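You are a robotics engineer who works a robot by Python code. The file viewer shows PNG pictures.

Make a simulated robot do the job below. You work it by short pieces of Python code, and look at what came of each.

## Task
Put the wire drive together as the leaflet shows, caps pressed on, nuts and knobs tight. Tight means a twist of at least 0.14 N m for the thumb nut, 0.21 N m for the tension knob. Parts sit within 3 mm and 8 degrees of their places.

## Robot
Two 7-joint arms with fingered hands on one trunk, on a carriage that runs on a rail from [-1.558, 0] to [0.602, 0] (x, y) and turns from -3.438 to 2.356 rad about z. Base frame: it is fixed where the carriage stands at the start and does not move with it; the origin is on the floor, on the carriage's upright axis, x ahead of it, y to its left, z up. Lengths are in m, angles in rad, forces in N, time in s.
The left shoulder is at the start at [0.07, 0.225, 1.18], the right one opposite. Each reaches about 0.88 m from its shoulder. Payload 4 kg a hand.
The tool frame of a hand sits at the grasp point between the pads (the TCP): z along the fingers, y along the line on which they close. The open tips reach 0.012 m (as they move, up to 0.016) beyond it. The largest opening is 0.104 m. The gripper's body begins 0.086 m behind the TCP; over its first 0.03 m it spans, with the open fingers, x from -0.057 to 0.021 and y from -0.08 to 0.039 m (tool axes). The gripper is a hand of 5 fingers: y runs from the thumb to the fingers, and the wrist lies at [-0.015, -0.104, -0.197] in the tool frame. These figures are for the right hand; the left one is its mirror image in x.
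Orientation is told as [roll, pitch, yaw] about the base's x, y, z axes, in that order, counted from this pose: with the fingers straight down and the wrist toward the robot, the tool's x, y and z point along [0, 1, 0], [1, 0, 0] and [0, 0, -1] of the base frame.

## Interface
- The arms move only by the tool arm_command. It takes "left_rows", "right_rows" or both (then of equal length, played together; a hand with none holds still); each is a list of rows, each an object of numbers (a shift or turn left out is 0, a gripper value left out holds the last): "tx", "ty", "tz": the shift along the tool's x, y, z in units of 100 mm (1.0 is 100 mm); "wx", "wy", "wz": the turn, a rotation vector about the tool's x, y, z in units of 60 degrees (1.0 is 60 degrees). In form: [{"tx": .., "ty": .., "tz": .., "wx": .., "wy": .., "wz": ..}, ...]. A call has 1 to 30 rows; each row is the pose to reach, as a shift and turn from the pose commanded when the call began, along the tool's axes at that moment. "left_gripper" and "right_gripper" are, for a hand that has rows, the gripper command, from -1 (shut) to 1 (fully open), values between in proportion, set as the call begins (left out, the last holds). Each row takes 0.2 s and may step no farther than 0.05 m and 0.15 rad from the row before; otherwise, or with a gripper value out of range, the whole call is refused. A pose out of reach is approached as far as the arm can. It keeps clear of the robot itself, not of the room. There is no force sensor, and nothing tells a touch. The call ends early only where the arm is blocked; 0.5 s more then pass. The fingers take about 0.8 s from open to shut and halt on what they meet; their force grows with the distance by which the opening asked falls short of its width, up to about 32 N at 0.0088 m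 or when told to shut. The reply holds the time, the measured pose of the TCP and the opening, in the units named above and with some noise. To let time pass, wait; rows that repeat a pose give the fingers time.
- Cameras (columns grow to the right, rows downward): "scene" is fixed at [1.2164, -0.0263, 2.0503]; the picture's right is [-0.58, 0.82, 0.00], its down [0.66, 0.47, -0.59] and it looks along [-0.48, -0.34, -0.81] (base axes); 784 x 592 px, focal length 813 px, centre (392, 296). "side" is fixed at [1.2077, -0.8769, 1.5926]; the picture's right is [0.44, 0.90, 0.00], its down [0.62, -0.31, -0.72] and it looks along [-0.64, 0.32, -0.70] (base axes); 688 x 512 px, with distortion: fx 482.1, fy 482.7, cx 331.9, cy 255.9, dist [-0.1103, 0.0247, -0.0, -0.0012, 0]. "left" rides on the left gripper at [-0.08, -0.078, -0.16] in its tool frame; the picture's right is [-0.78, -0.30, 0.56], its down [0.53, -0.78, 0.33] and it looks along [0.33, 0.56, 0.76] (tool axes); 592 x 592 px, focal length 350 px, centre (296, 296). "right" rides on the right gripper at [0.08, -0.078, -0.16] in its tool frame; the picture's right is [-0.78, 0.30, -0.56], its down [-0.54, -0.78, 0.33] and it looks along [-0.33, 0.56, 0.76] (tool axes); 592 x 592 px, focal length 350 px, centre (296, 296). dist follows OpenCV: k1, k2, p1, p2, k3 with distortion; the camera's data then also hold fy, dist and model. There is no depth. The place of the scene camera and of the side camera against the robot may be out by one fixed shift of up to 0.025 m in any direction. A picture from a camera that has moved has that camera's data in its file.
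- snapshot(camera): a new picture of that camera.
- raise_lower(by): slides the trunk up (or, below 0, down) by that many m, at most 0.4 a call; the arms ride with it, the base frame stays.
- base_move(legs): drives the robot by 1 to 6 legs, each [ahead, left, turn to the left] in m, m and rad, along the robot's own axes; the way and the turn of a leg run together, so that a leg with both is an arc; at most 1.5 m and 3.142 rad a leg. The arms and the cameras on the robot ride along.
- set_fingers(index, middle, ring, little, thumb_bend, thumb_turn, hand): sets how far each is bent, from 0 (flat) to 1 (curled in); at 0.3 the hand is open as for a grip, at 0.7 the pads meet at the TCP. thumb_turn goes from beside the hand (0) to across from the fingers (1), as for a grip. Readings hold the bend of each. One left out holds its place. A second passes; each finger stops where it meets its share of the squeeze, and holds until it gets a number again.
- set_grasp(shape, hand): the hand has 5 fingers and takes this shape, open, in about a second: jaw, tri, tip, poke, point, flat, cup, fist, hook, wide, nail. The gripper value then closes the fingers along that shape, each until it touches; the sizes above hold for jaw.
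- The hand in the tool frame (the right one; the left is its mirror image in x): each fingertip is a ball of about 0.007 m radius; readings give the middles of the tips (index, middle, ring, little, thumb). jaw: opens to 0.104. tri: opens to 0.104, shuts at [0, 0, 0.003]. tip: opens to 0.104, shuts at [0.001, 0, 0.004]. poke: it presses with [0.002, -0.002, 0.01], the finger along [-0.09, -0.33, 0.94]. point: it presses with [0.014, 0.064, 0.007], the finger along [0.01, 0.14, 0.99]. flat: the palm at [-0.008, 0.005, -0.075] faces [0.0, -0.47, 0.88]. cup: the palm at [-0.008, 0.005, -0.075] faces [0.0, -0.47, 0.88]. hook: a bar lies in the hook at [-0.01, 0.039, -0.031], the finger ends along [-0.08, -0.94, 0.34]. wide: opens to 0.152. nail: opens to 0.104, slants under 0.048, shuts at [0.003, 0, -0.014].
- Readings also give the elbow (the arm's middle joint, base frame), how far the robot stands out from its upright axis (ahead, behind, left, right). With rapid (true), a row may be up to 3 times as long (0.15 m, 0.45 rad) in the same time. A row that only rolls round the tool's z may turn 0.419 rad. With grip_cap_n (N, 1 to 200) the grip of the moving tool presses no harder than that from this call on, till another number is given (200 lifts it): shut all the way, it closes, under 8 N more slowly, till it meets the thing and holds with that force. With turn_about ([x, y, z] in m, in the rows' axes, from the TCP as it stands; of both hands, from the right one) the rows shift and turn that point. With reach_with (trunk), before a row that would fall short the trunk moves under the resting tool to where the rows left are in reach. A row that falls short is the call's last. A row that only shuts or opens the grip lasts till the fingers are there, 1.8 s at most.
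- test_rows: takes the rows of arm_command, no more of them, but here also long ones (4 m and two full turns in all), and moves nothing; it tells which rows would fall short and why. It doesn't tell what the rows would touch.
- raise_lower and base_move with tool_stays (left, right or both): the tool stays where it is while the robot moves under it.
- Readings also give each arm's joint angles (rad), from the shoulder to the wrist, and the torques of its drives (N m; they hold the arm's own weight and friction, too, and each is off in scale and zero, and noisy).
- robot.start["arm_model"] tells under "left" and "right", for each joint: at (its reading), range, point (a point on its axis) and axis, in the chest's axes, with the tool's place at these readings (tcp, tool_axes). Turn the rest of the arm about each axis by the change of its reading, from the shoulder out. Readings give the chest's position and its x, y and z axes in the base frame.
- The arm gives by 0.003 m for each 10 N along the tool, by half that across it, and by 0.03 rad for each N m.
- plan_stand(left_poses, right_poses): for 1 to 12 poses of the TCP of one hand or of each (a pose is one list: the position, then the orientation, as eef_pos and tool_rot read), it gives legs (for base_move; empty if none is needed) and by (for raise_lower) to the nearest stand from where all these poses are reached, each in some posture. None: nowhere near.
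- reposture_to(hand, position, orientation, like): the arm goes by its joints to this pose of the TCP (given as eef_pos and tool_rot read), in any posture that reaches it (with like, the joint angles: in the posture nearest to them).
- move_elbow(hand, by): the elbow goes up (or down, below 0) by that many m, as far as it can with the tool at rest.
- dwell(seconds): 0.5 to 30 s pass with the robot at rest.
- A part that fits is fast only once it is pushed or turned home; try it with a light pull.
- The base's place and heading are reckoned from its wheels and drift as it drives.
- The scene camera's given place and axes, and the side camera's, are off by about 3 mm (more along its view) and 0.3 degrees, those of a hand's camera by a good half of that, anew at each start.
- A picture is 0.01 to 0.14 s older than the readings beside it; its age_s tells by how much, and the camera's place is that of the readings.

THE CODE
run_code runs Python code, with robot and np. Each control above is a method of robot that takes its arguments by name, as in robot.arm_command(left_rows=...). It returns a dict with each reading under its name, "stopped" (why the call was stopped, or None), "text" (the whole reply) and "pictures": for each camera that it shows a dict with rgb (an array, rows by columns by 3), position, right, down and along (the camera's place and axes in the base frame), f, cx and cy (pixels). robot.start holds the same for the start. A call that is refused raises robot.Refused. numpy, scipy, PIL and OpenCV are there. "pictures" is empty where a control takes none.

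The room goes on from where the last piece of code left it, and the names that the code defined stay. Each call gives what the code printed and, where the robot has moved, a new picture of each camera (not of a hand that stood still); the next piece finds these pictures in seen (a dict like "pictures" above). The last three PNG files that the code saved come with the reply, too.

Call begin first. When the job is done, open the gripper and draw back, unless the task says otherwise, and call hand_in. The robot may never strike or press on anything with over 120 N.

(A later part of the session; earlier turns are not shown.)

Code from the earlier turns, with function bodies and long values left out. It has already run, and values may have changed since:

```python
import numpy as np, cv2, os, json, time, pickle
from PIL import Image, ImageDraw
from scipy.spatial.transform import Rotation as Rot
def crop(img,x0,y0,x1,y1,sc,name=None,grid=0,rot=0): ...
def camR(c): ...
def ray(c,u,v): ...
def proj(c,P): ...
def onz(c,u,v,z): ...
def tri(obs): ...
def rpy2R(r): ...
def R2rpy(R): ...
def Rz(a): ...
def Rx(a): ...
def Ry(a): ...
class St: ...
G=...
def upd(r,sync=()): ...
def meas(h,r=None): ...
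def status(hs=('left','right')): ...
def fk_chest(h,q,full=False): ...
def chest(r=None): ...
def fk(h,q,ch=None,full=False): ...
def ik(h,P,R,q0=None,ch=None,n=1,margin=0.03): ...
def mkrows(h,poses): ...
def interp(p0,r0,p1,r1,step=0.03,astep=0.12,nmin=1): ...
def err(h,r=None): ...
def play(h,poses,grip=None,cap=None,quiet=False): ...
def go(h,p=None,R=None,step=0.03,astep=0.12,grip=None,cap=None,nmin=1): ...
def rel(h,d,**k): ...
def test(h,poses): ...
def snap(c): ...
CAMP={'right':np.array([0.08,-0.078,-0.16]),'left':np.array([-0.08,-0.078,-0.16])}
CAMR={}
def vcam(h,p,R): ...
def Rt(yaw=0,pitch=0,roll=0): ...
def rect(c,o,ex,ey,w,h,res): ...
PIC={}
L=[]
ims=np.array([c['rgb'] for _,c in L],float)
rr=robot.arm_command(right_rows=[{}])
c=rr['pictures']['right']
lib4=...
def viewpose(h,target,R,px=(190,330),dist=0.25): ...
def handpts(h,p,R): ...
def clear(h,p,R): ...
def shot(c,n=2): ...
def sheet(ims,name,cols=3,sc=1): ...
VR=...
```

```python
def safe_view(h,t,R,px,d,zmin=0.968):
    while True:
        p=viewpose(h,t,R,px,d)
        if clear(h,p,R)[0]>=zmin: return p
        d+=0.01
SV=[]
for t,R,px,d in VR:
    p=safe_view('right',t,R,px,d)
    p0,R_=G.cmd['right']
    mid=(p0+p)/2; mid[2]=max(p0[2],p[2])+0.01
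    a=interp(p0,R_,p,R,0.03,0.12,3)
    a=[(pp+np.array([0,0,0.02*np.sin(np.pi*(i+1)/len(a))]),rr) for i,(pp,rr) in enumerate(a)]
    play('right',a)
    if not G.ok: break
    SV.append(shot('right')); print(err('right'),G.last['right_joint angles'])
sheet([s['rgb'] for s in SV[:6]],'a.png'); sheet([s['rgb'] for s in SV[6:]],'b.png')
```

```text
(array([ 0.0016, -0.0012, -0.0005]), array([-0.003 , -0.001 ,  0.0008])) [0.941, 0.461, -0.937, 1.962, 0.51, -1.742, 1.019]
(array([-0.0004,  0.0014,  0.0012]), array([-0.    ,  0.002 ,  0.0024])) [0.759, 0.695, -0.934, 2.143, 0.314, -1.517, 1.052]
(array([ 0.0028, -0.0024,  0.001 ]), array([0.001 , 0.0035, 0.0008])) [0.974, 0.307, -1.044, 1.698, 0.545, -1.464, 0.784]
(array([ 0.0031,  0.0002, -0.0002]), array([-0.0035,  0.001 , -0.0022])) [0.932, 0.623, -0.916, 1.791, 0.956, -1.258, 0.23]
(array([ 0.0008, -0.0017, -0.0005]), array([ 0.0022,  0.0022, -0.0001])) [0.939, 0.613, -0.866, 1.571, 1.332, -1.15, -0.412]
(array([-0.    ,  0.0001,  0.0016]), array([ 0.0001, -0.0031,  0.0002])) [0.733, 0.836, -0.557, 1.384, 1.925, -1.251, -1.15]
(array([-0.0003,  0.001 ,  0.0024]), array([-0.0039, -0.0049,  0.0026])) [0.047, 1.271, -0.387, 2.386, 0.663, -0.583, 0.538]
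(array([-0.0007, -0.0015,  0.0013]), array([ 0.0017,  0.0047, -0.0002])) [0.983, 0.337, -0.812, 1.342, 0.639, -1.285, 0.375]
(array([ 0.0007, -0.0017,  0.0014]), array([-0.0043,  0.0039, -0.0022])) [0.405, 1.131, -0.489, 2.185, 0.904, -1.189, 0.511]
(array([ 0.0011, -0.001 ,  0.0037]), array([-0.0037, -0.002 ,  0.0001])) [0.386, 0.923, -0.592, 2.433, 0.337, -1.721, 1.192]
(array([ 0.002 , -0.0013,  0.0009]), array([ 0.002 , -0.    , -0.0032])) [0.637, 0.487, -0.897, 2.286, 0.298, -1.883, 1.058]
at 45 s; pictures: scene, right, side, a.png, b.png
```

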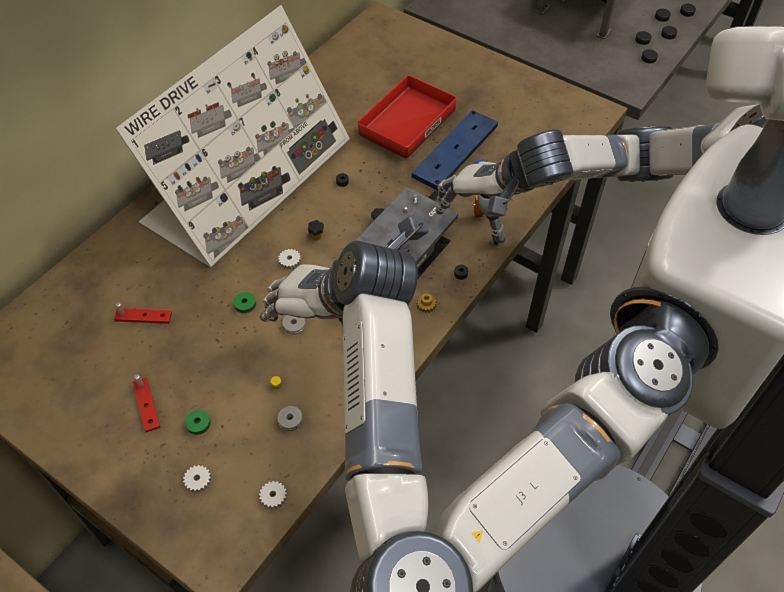

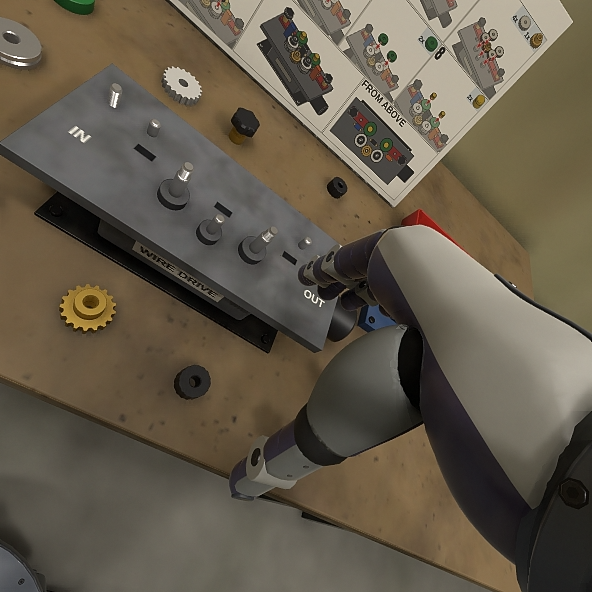

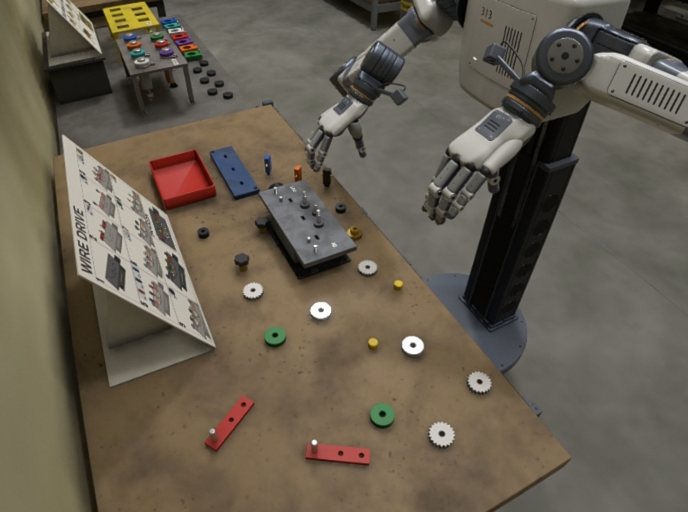

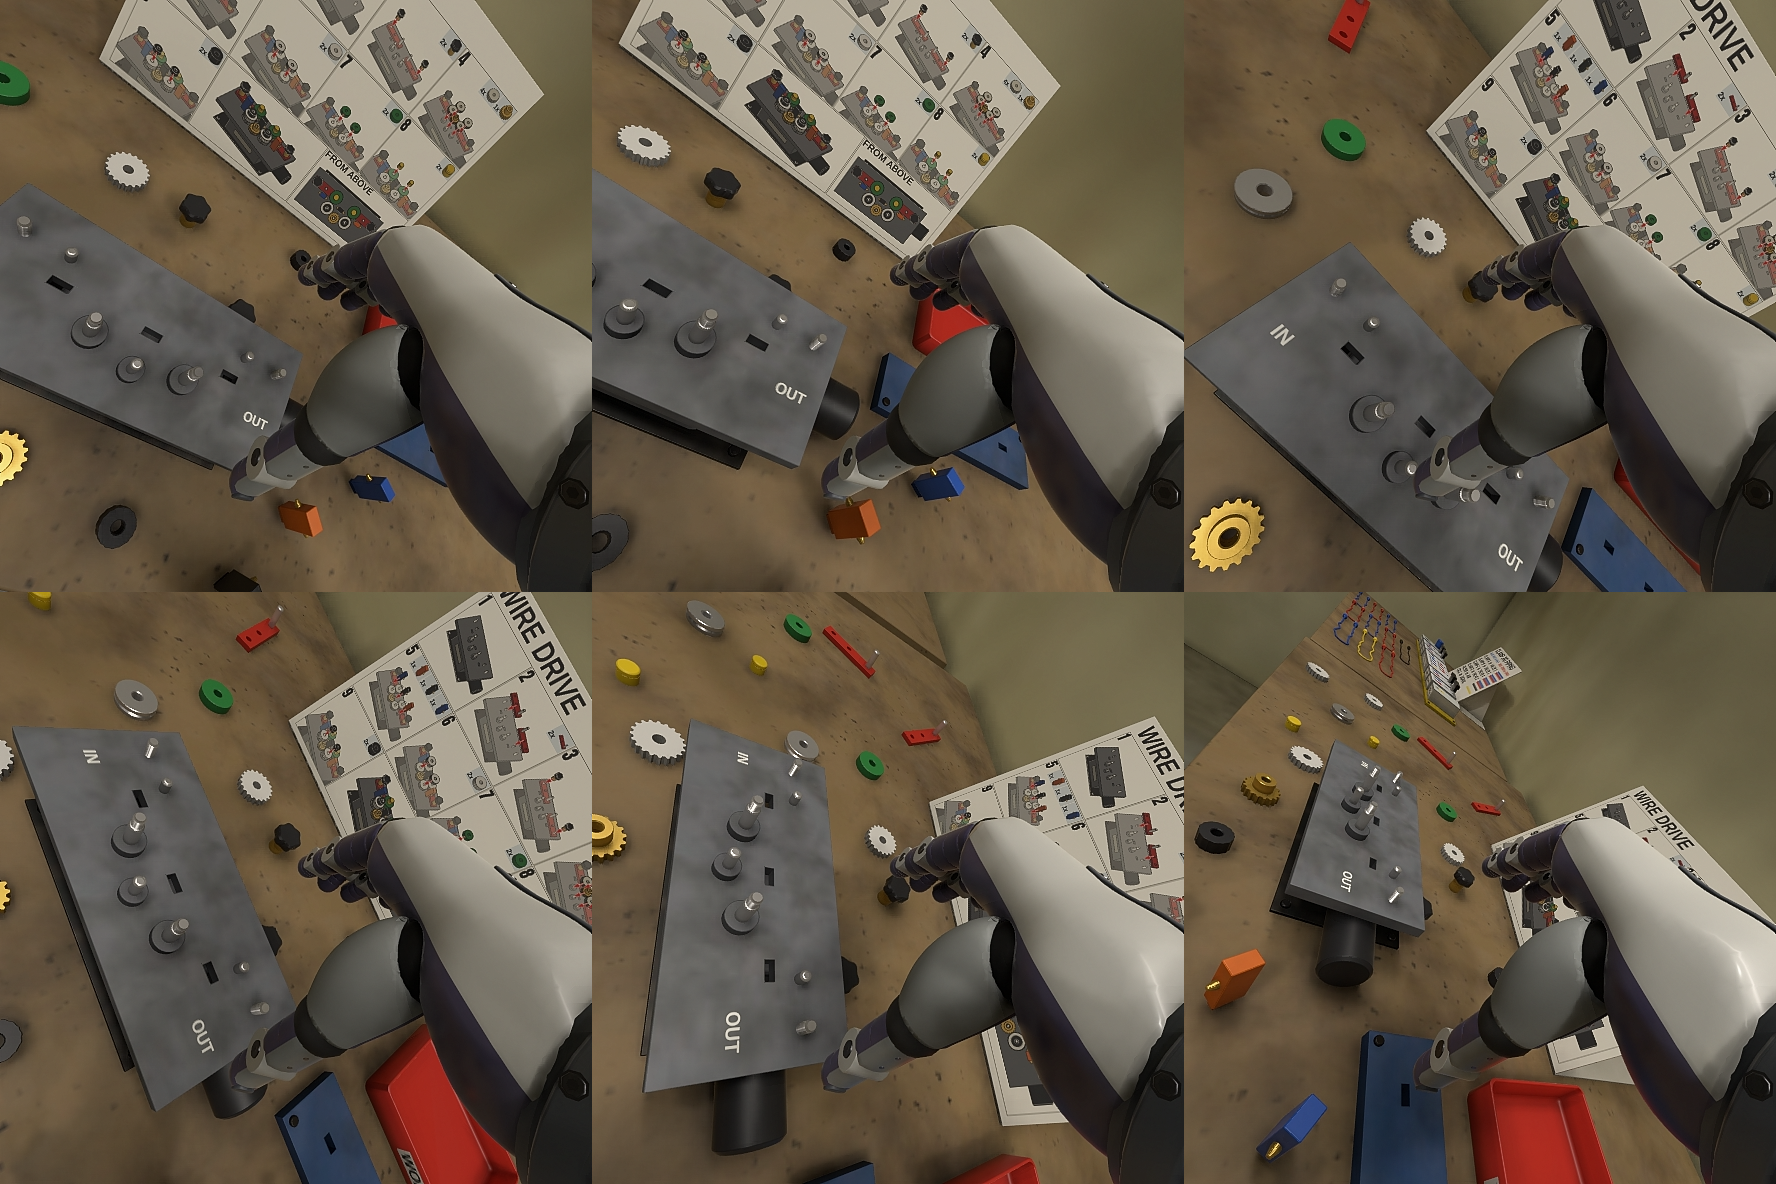

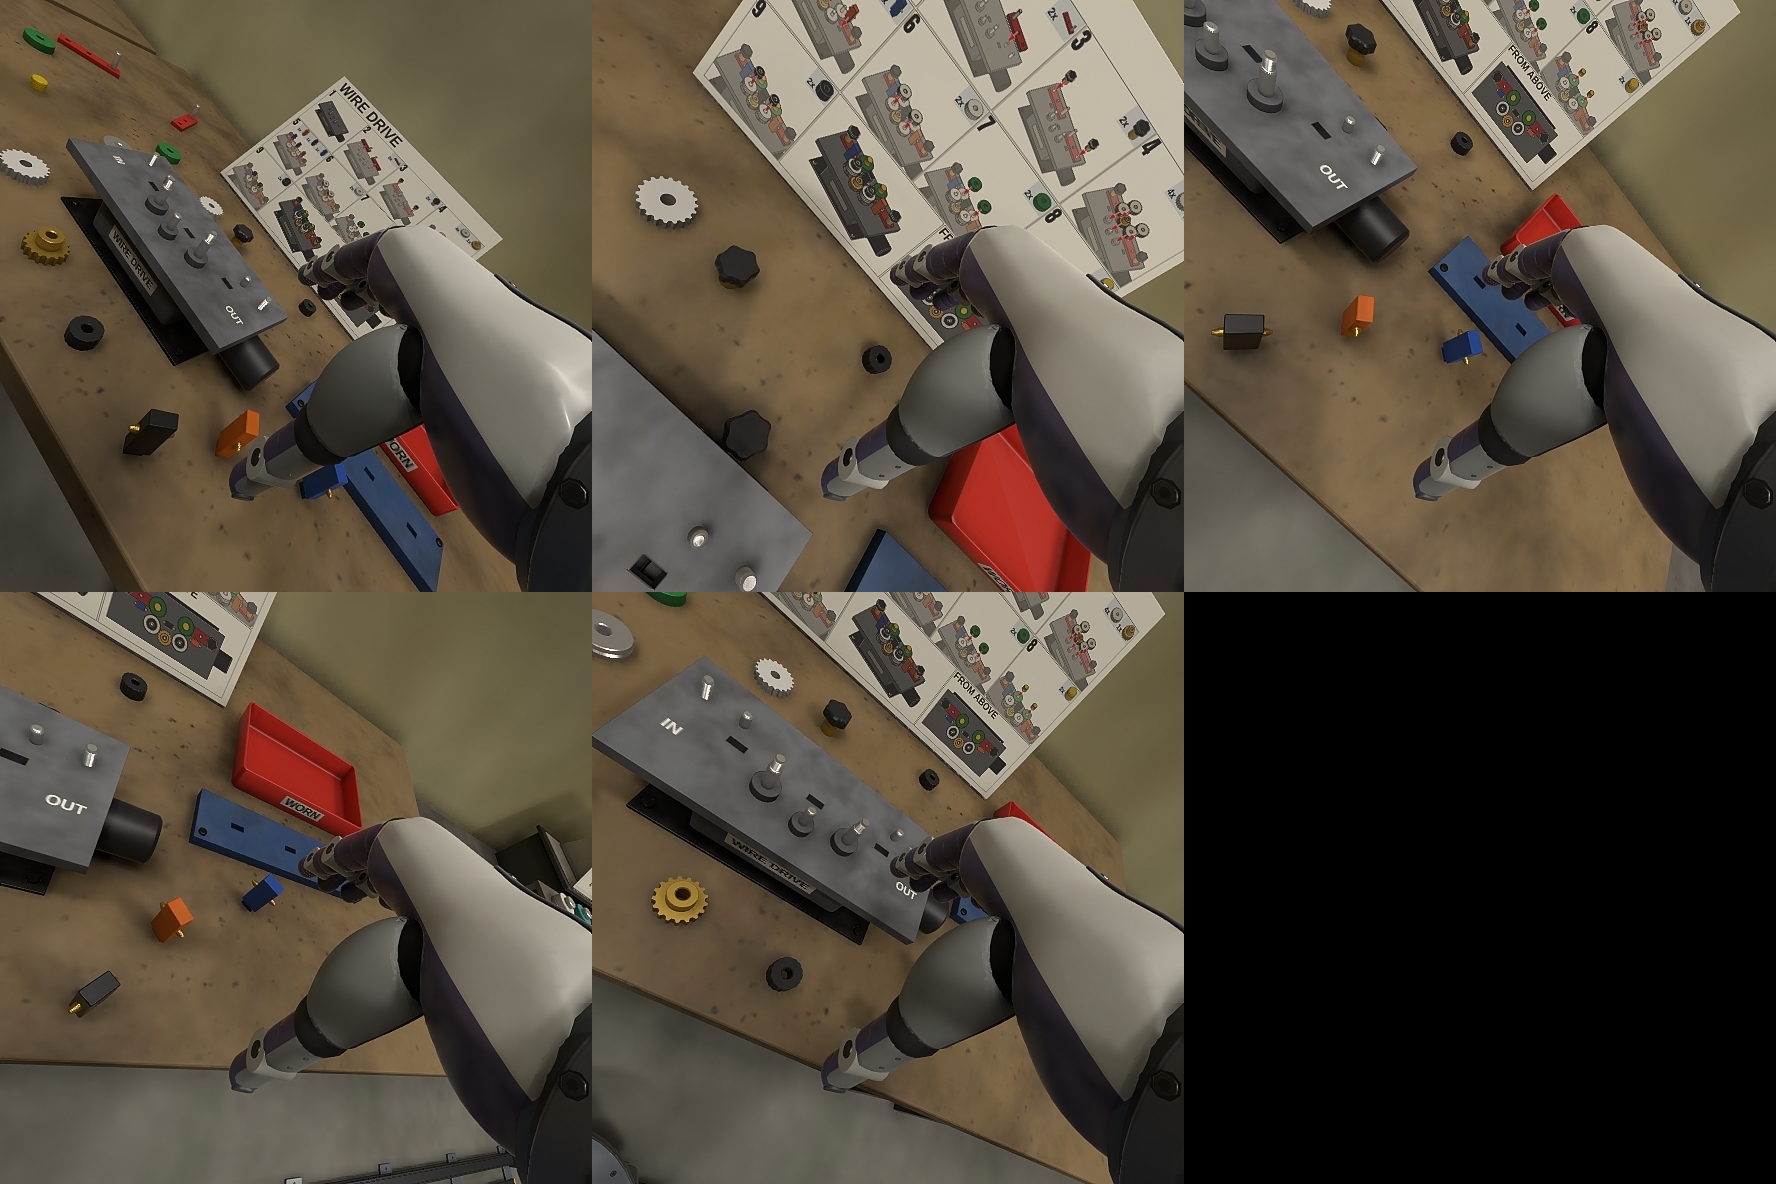

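```python
def hop(h,p,R,lift=0.02,step=0.03):
    p0,R_=G.cmd[h]
    a=interp(p0,R_,p,R,step,0.12,3)
    a=[(pp+np.array([0,0,lift*np.sin(np.pi*(i+1)/len(a))]),rr) for i,(pp,rr) in enumerate(a)]
    return play(h,a)
hop('right',np.array([0.12,-0.48,1.08]),Rt(0,0))
VL=[((0.80,-0.52,0.86),Rt(0,0),(402,330),0.33),((0.92,-0.56,0.86),Rt(0,0),(402,330),0.30),((0.86,-0.76,0.86),Rt(0,0.25),(402,300),0.30),((0.70,-0.70,0.86),Rt(-0.2,0.1),(402,330),0.30),
((0.45,-0.58,0.91),Rt(0,0),(422,330),0.30),((0.52,-0.59,0.91),Rt(0,0.2),(402,330),0.25),((0.38,-0.59,0.91),Rt(-0.3,0),(402,330),0.25),
((0.45,-0.58,0.91),Rt(-0.7,0),(402,300),0.28),((0.45,-0.58,0.91),Rt(-1.1,0.1),(402,300),0.28),((0.45,-0.58,0.91),Rt(-0.6,0.4),(392,240),0.28),((0.58,-0.50,0.87),Rt(0,0),(402,330),0.30)]
for t,R,px,d in VL:
    p=safe_view('left',t,R,px,d); e,q=ik('left',p,R)[0]
    print(p,clear('left',p,R),round(e,3),q)
    if e>0.005: continue
    hop('left',p,R)
    if not G.ok: break
    SV.append(shot('left')); print('   ',err('left'),G.last['left_joint angles'])
sheet([s['rgb'] for s in SV[11:17]],'a.png'); sheet([s['rgb'] for s in SV[17:]],'b.png')
pickle.dump((SV,PIC),open('sv.pkl','wb'))
```

```text
[ 0.8342 -0.4738  1.0015] (np.float64(0.99), np.float64(0.322)) 0.0 [ 1.6174  1.4835 -1.8396  2.1731 -2.1969  0.9247 -2.237 ]
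    (array([0.0008, 0.0029, 0.0021]), array([ 0.    , -0.    , -0.0012])) [1.562, 1.494, -1.782, 2.176, -2.194, 0.925, -2.25]
[ 0.9571 -0.5213  0.9832] (np.float64(0.971), np.float64(0.272)) 0.0 [ 1.5435  1.4916 -1.7891  1.7603 -1.8639  0.7169 -2.7409]
    (array([ 0.0022,  0.0019, -0.0001]), array([ 0.002 ,  0.002 , -0.0012])) [1.503, 1.496, -1.751, 1.754, -1.855, 0.714, -2.758]
[ 0.9045 -0.6354  1.0031] (np.float64(0.975), np.float64(0.191)) 0.0 [ 1.4215  1.2558 -1.6635  1.6301 -2.207   0.5547 -2.3964]
    (array([0.0015, 0.0024, 0.0006]), array([ 0.003 ,  0.0039, -0.0002])) [1.51, 1.251, -1.789, 1.63, -2.22, 0.524, -2.346]
[ 0.746  -0.6527  0.9875] (np.float64(0.969), np.float64(0.154)) 0.0 [ 1.5368  0.9444 -1.8023  1.6184 -2.1108  0.69   -2.3775]
    (array([ 0.    ,  0.0011, -0.0023]), array([0.0035, 0.0023, 0.0045])) [1.532, 0.948, -1.801, 1.623, -2.117, 0.693, -2.368]
[ 0.5018 -0.5516  1.0284] (np.float64(1.016), np.float64(0.268)) 0.0 [ 1.6043  0.4436 -1.744   1.8779 -2.2453  1.3555 -1.5892]
    (array([ 0.0013,  0.0012, -0.0002]), array([-0.    , -0.002 , -0.0012])) [1.569, 0.45, -1.707, 1.883, -2.265, 1.381, -1.609]
[ 0.5614 -0.544   0.9983] (np.float64(0.973), np.float64(0.266)) 0.0 [ 1.4881  0.6342 -1.8046  2.0825 -2.6376  1.356  -1.4767]
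    (array([-0.0006,  0.0019, -0.0002]), array([ 0.001, -0.001, -0.002])) [1.497, 0.635, -1.819, 2.084, -2.634, 1.347, -1.47]
[ 0.4283 -0.5839  0.9874] (np.float64(0.975), np.float64(0.207)) 0.0 [ 1.4901  0.286  -1.7254  1.625  -2.2748  1.121  -1.9006]
    (array([ 0.0013, -0.0009,  0.0013]), array([-0.0008, -0.006 ,  0.0058])) [1.517, 0.279, -1.756, 1.62, -2.258, 1.108, -1.885]
[ 0.5205 -0.5795  0.9991] (np.float64(0.987), np.float64(0.212)) 0.0 [ 1.5505  0.6005 -1.766   1.7366 -1.982   0.8036 -2.5307]
    (array([0.0003, 0.0012, 0.0015]), array([-0.0043,  0.001 ,  0.0028])) [1.56, 0.604, -1.775, 1.744, -1.986, 0.799, -2.519]
[ 0.5229 -0.603   0.9941] (np.float64(0.975), np.float64(0.2)) 0.259 [ 1.8546  0.4941 -2.2725  1.6675 -1.5711  0.2363 -2.972 ]
[ 0.6264 -0.4422  1.0099] (np.float64(0.972), np.float64(0.352)) 0.0 [ 0.8209  1.2691 -1.2599  2.4221 -2.8323  0.6531 -2.1542]
    (array([-0.0004, -0.0005,  0.001 ]), array([ 0.    , -0.    ,  0.0038])) [0.962, 1.279, -1.407, 2.423, -2.868, 0.646, -2.086]
[ 0.6186 -0.465   0.984 ] (np.float64(0.972), np.float64(0.321)) 0.0 [ 1.1145  0.866  -1.3907  2.2839 -2.5371  1.4999 -1.7641]
    (array([-0.0002,  0.0019, -0.0003]), array([-0.003 , -0.001 , -0.0012])) [1.089, 0.86, -1.365, 2.286, -2.548, 1.511, -1.775]
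at 64 s; pictures: scene, right, left, side, a.png, b.png
```

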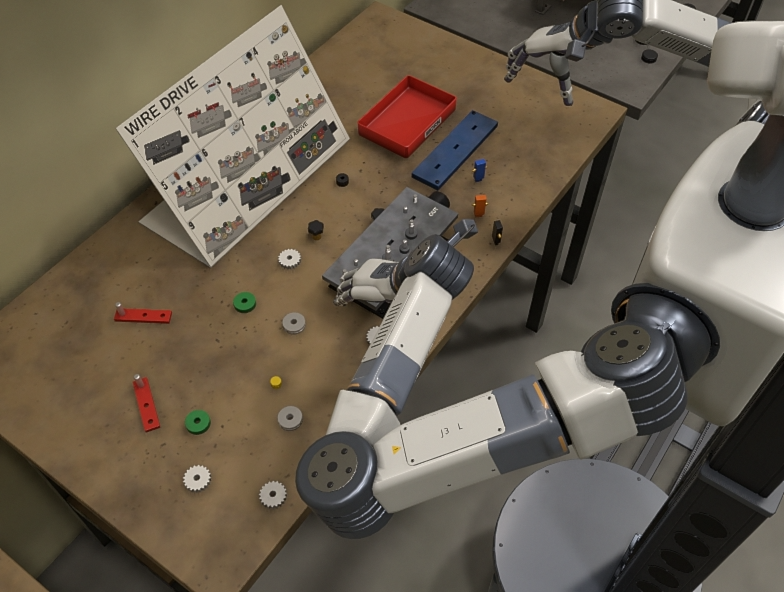

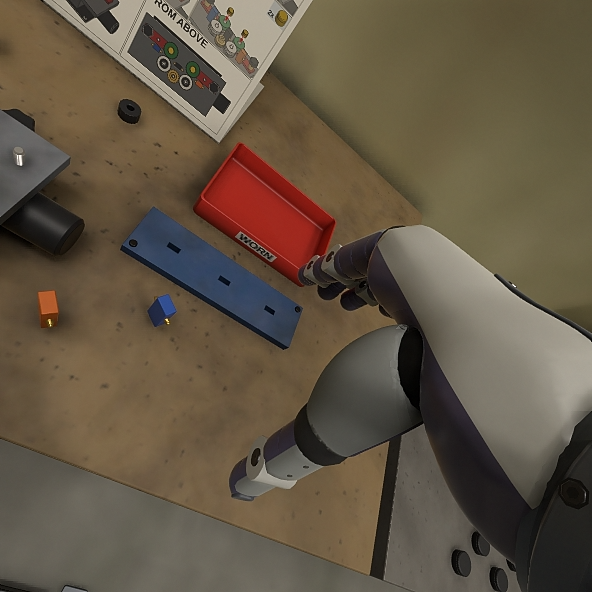

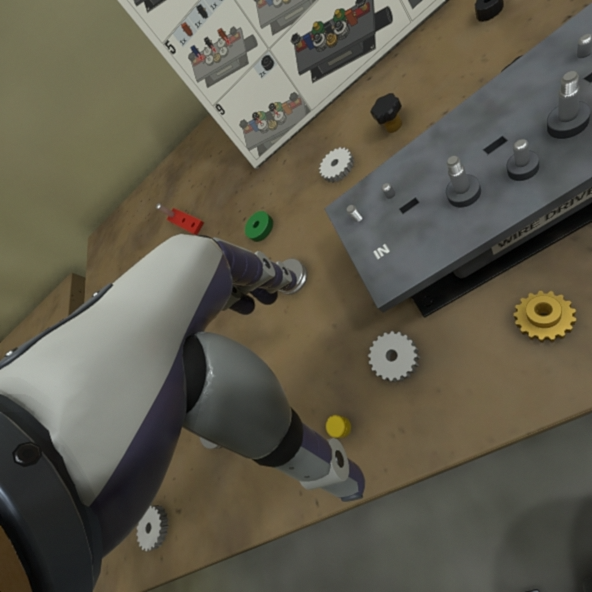

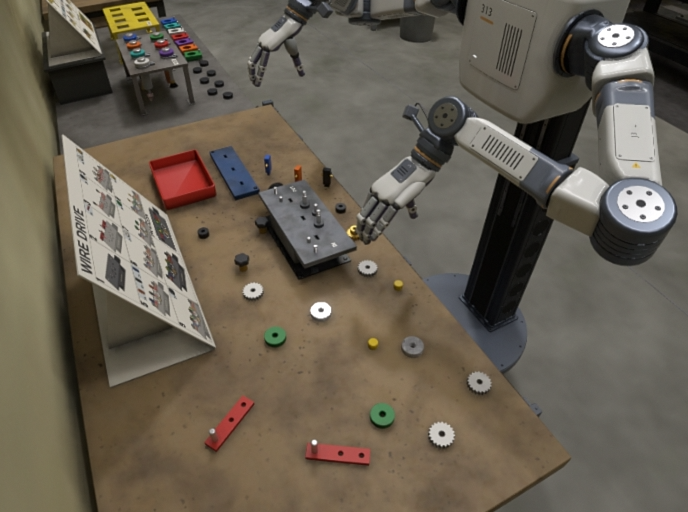

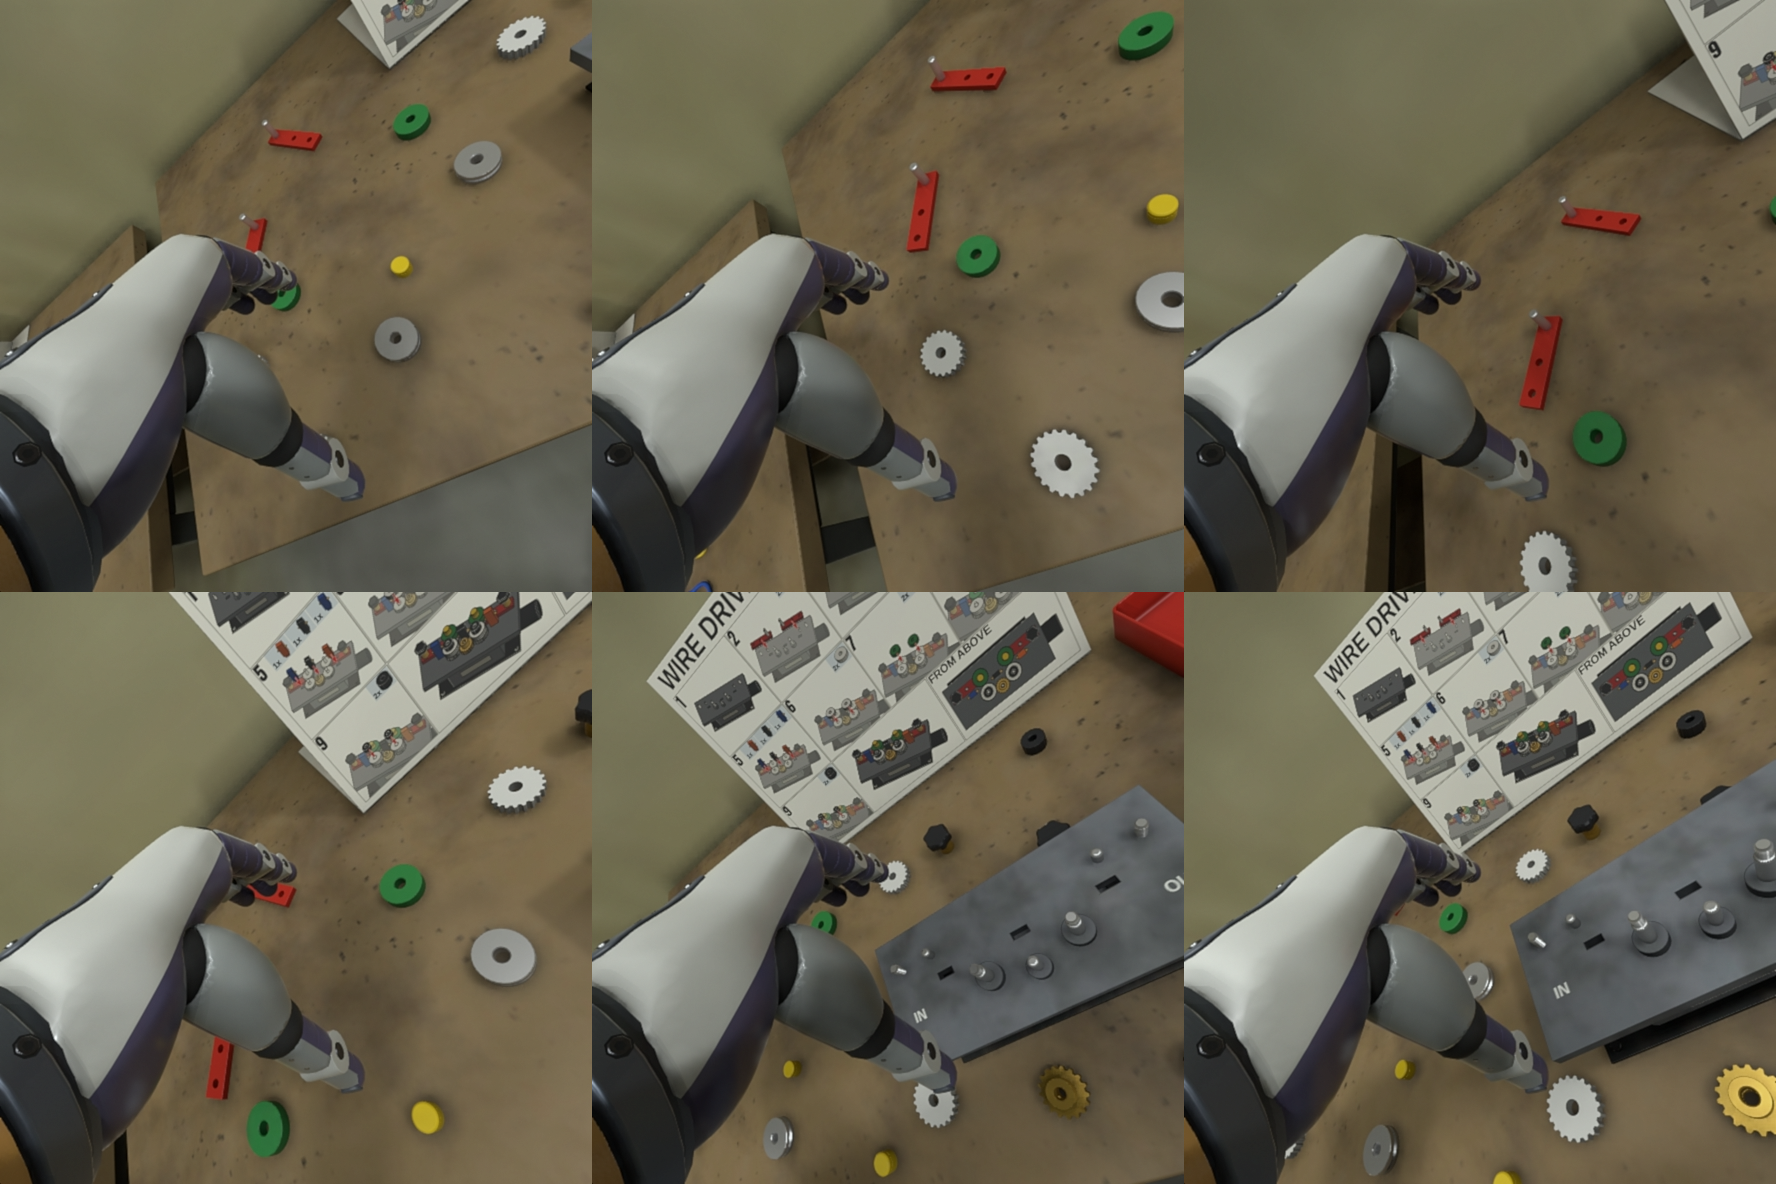

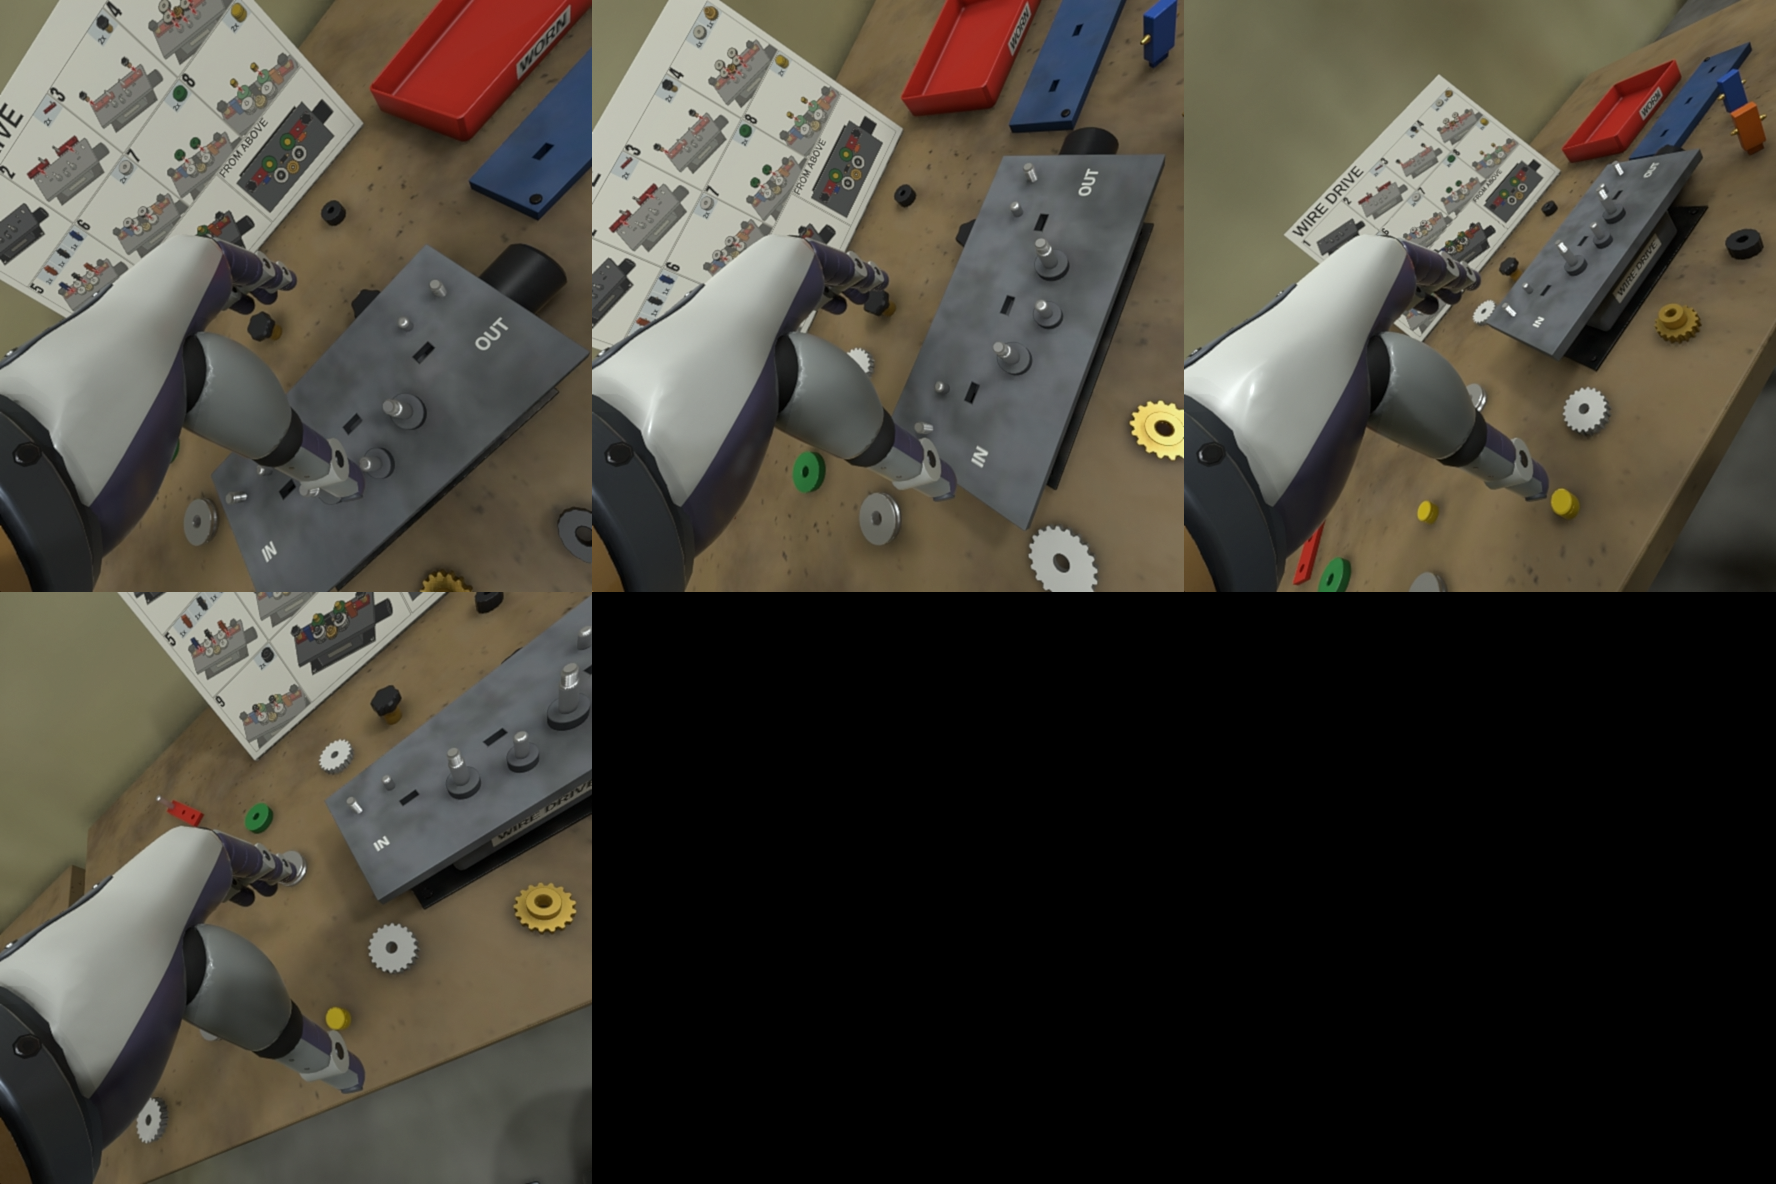

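```python
obs={'INf':[(3,13,135),(4,98,129),(18,435,528),(20,379,309),(2,1,355)],'INb':[(3,178,140),(0,29,183),(2,165,243),(20,325,209),(15,283,358)],
'OUTf':[(3,157,518),(4,52,499),(18,572,155),(1,206,467),(17,589,355)],'OUTb':[(0,302,353),(18,411,156),(17,427,245),(1,254,326),(7,220,534)],
'leafBL':[(0,100,60),(2,242,131),(3,289,129),(14,362,220),(7,102,73),(20,255,167)],'leafBR':[(8,348,189),(17,363,124),(18,310,129),(10,394,206)],
'leafTR':[(0,543,93),(1,468,85),(6,502,239),(19,254,74)],'leafTL':[(4,563,124),(6,344,77),(15,55,90),(16,129,84),(5,451,195)]}
Q={}
for k,o in obs.items():
    Q[k],e=tri([(SV[i],u,v) for i,u,v in o]); print(k,Q[k],np.round(e,4))
print(os.cpu_count())
```

```text
INf [ 0.5812 -0.5071  0.9137] [0.0039 0.0004 0.002  0.0033 0.0008]
INb [ 0.5831 -0.6241  0.9124] [0.0039 0.0015 0.0003 0.0034 0.0021]
OUTf [ 0.3222 -0.509   0.9086] [0.0015 0.0009 0.0008 0.0019 0.0027]
OUTb [ 0.324  -0.6239  0.9143] [0.0012 0.0022 0.0016 0.0008 0.0025]
leafBL [ 0.6563 -0.8389  0.8543] [0.0006 0.0011 0.0032 0.0032 0.0022 0.0037]
leafBR [ 0.2384 -0.8281  0.8604] [0.0023 0.0024 0.0034 0.0032]
leafTR [ 0.2326 -0.9863  1.1175] [0.0007 0.0027 0.0008 0.004 ]
leafTL [ 0.6509 -0.9778  1.1141] [0.0078 0.0042 0.002  0.0024 0.0081]
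2
at 64 s; pictures: none, as the robot has not moved
```

```python
lib5 = r'''
def polymask(pts):
    m=np.zeros((592,592),np.uint8); cv2.fillPoly(m,[np.array(pts,np.int32)],1); return m>0
HP=[(592,330),(560,308),(520,280),(498,268),(440,225),(415,220),(385,224),(335,238),(295,262),(295,285),(318,305),(345,316),(378,322),(345,340),(312,380),(295,412),(245,440),(224,475),(228,503),(255,505),(300,492),(345,468),(415,435),(440,490),(512,565),(515,592),(592,592)]
HM={'right':polymask(HP),'left':polymask([(592-x,y+5) for x,y in HP])}
for k in HM: HM[k]=cv2.dilate(HM[k].astype(np.uint8),np.ones((13,13),np.uint8))>0
def setcam(c,p,C):
    o=dict(c); o['position']=np.array(p); o['right'],o['down'],o['along']=C[:,0].copy(),C[:,1].copy(),C[:,2].copy(); return o
def orth(C):
    U,_,Vt=np.linalg.svd(C); return U@Vt
def movecam(c,x):
    "x: shift (world) and rotation vector (world) about the camera centre"
    return setcam(c,np.array(c['position'])+x[:3],Rot.from_rotvec(x[3:6]).as_matrix()@orth(camR(c)))
def owncam(c,x):
    C=orth(camR(c)); return setcam(c,np.array(c['position'])+C@x[:3],C@Rot.from_rotvec(x[3:6]).as_matrix())
def backp(c,uv,pl):
    d=np.c_[(uv[:,0]-c['cx'])/c['f'],(uv[:,1]-c['cy'])/c['f'],np.ones(len(uv))]@camR(c).T
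    n=np.cross(pl['ex'],pl['ey']); o=np.array(c['position'])
    return o+d*(((pl['o']-o)@n)/(d@n))[:,None]
def plpt(pl,ij): return pl['o']+(ij[...,0:1]*pl['ex']+ij[...,1:2]*pl['ey'])*pl['res']
def plgrid(pl):
    X,Y=np.meshgrid(np.arange(pl['n'][0],dtype=np.float32),np.arange(pl['n'][1],dtype=np.float32)); return plpt(pl,np.stack([X,Y],-1))
def plH(c,pl):
    K=np.array([[c['f'],0,c['cx']],[0,c.get('fy',c['f']),c['cy']],[0,0,1]])
    return K@camR(c).T@np.c_[pl['ex']*pl['res'],pl['ey']*pl['res'],pl['o']-np.array(c['position'])]
def warp(c,pl,img,nearest=False):
    H=plH(c,pl)
    return cv2.warpPerspective(img,H,tuple(pl['n']),flags=(cv2.INTER_NEAREST if nearest else cv2.INTER_CUBIC)|cv2.WARP_INVERSE_MAP)
def footprint(c,pl):
    "image px per map px (geometric mean), 0 behind the camera"
    H=plH(c,pl); X,Y=np.meshgrid(np.arange(pl['n'][0],dtype=np.float32),np.arange(pl['n'][1],dtype=np.float32))
    w=H[2,0]*X+H[2,1]*Y+H[2,2]
    return np.where(w>0.03,np.sqrt(abs(np.linalg.det(H))/np.maximum(w,0.03)**3),0).astype(np.float32)
def hullmask(c,pts):
    pts=np.asarray(pts,float); m=np.zeros((592,592),np.uint8)
    q=(pts-np.array(c['position']))@camR(c)
    if (q[:,2]<0.02).all(): return m>0
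    if (q[:,2]<0.02).any():
        ex=[a+(b-a)*(0.02-a[2])/(b[2]-a[2]) for a in q[q[:,2]>=0.02] for b in q[q[:,2]<0.02]]; q=np.r_[q[q[:,2]>=0.02],ex]
    uv=np.c_[c['cx']+c['f']*q[:,0]/q[:,2],c['cy']+c['f']*q[:,1]/q[:,2]]
    cv2.fillConvexPoly(m,cv2.convexHull(np.round(uv).astype(np.int32)),1); return m>0
def cyl(x,y,r,z0,z1,n=16):
    a=np.arange(n)*2*np.pi/n; return np.array([[x+r*np.cos(t),y+r*np.sin(t),z] for z in(z0,z1) for t in a])
def hipass(g,m,s0,s1):
    m=m.astype(np.float32); g=g*m
    a=cv2.GaussianBlur(g,(0,0),s0)/(cv2.GaussianBlur(m,(0,0),s0)+1e-4); b=cv2.GaussianBlur(g,(0,0),s1)/(cv2.GaussianBlur(m,(0,0),s1)+1e-4)
    return ((a-b)*m).astype(np.float32)
def ncc(T,img,x,y,hw,sr):
    x0,y0=x-hw-sr,y-hw-sr
    if x0<0 or y0<0 or x+hw+sr+1>img.shape[1] or y+hw+sr+1>img.shape[0]: return None
    m=cv2.matchTemplate(img[y0:y+hw+sr+1,x0:x+hw+sr+1],T,cv2.TM_CCOEFF_NORMED)
    j,i=np.unravel_index(np.argmax(m),m.shape)
    if i==0 or j==0 or i==m.shape[1]-1 or j==m.shape[0]-1: return None
    g=np.array([m[j,i+1]-m[j,i-1],m[j+1,i]-m[j-1,i]])/2
    xy=(m[j+1,i+1]+m[j-1,i-1]-m[j+1,i-1]-m[j-1,i+1])/4
    Hs=np.array([[m[j,i+1]+m[j,i-1]-2*m[j,i],xy],[xy,m[j+1,i]+m[j-1,i]-2*m[j,i]]])
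    if np.linalg.det(Hs)<=0 or Hs[0,0]>=0: return None
    d=-np.linalg.solve(Hs,g)
    if np.abs(d).max()>1: return None
    return x+i-sr+d[0],y+j-sr+d[1],m[j,i]
'''
open('lib5.py','w').write(lib5); exec(lib5)
PL={}
PL['table']=dict(o=np.array([1.08,-1.0,0.855]),ex=np.array([-1.,0,0]),ey=np.array([0,1.,0]),res=0.0007,n=(1600,860),s=(1.0,6),hw=14)
PL['plate']=dict(o=np.array([0.593,-0.635,0.912]),ex=np.array([-1.,0,0]),ey=np.array([0,1.,0]),res=0.0005,n=(560,280),s=(1.5,14),hw=22)
lx=Q['leafBR']-Q['leafBL']; lx[2]=0; lx/=np.linalg.norm(lx); ly=(Q['leafBL']+Q['leafBR']-Q['leafTL']-Q['leafTR']); ly-=lx*(lx@ly); ly/=np.linalg.norm(ly)
PL['leaf']=dict(o=Q['leafBL']-ly*0.302,ex=lx,ey=ly,res=0.0006,n=(700,505),s=(1.2,6),hw=14)
ALL=[dict(c) for c in SV]+[dict(PIC[k],cam='right') for k in('l0','l1','l2')]
for c in ALL: c['cx']=c['cy']=295.5
sheet([warp(ALL[i],PL['plate'],ALL[i]['rgb']) for i in(0,1,2,3,4,10,15,16,17,18,20,7)],'a.png')
sheet([warp(ALL[i],PL['table'],ALL[i]['rgb']) for i in(3,13)],'b.png',cols=1)
```

```text
at 64 s; pictures: a.png, b.png
```

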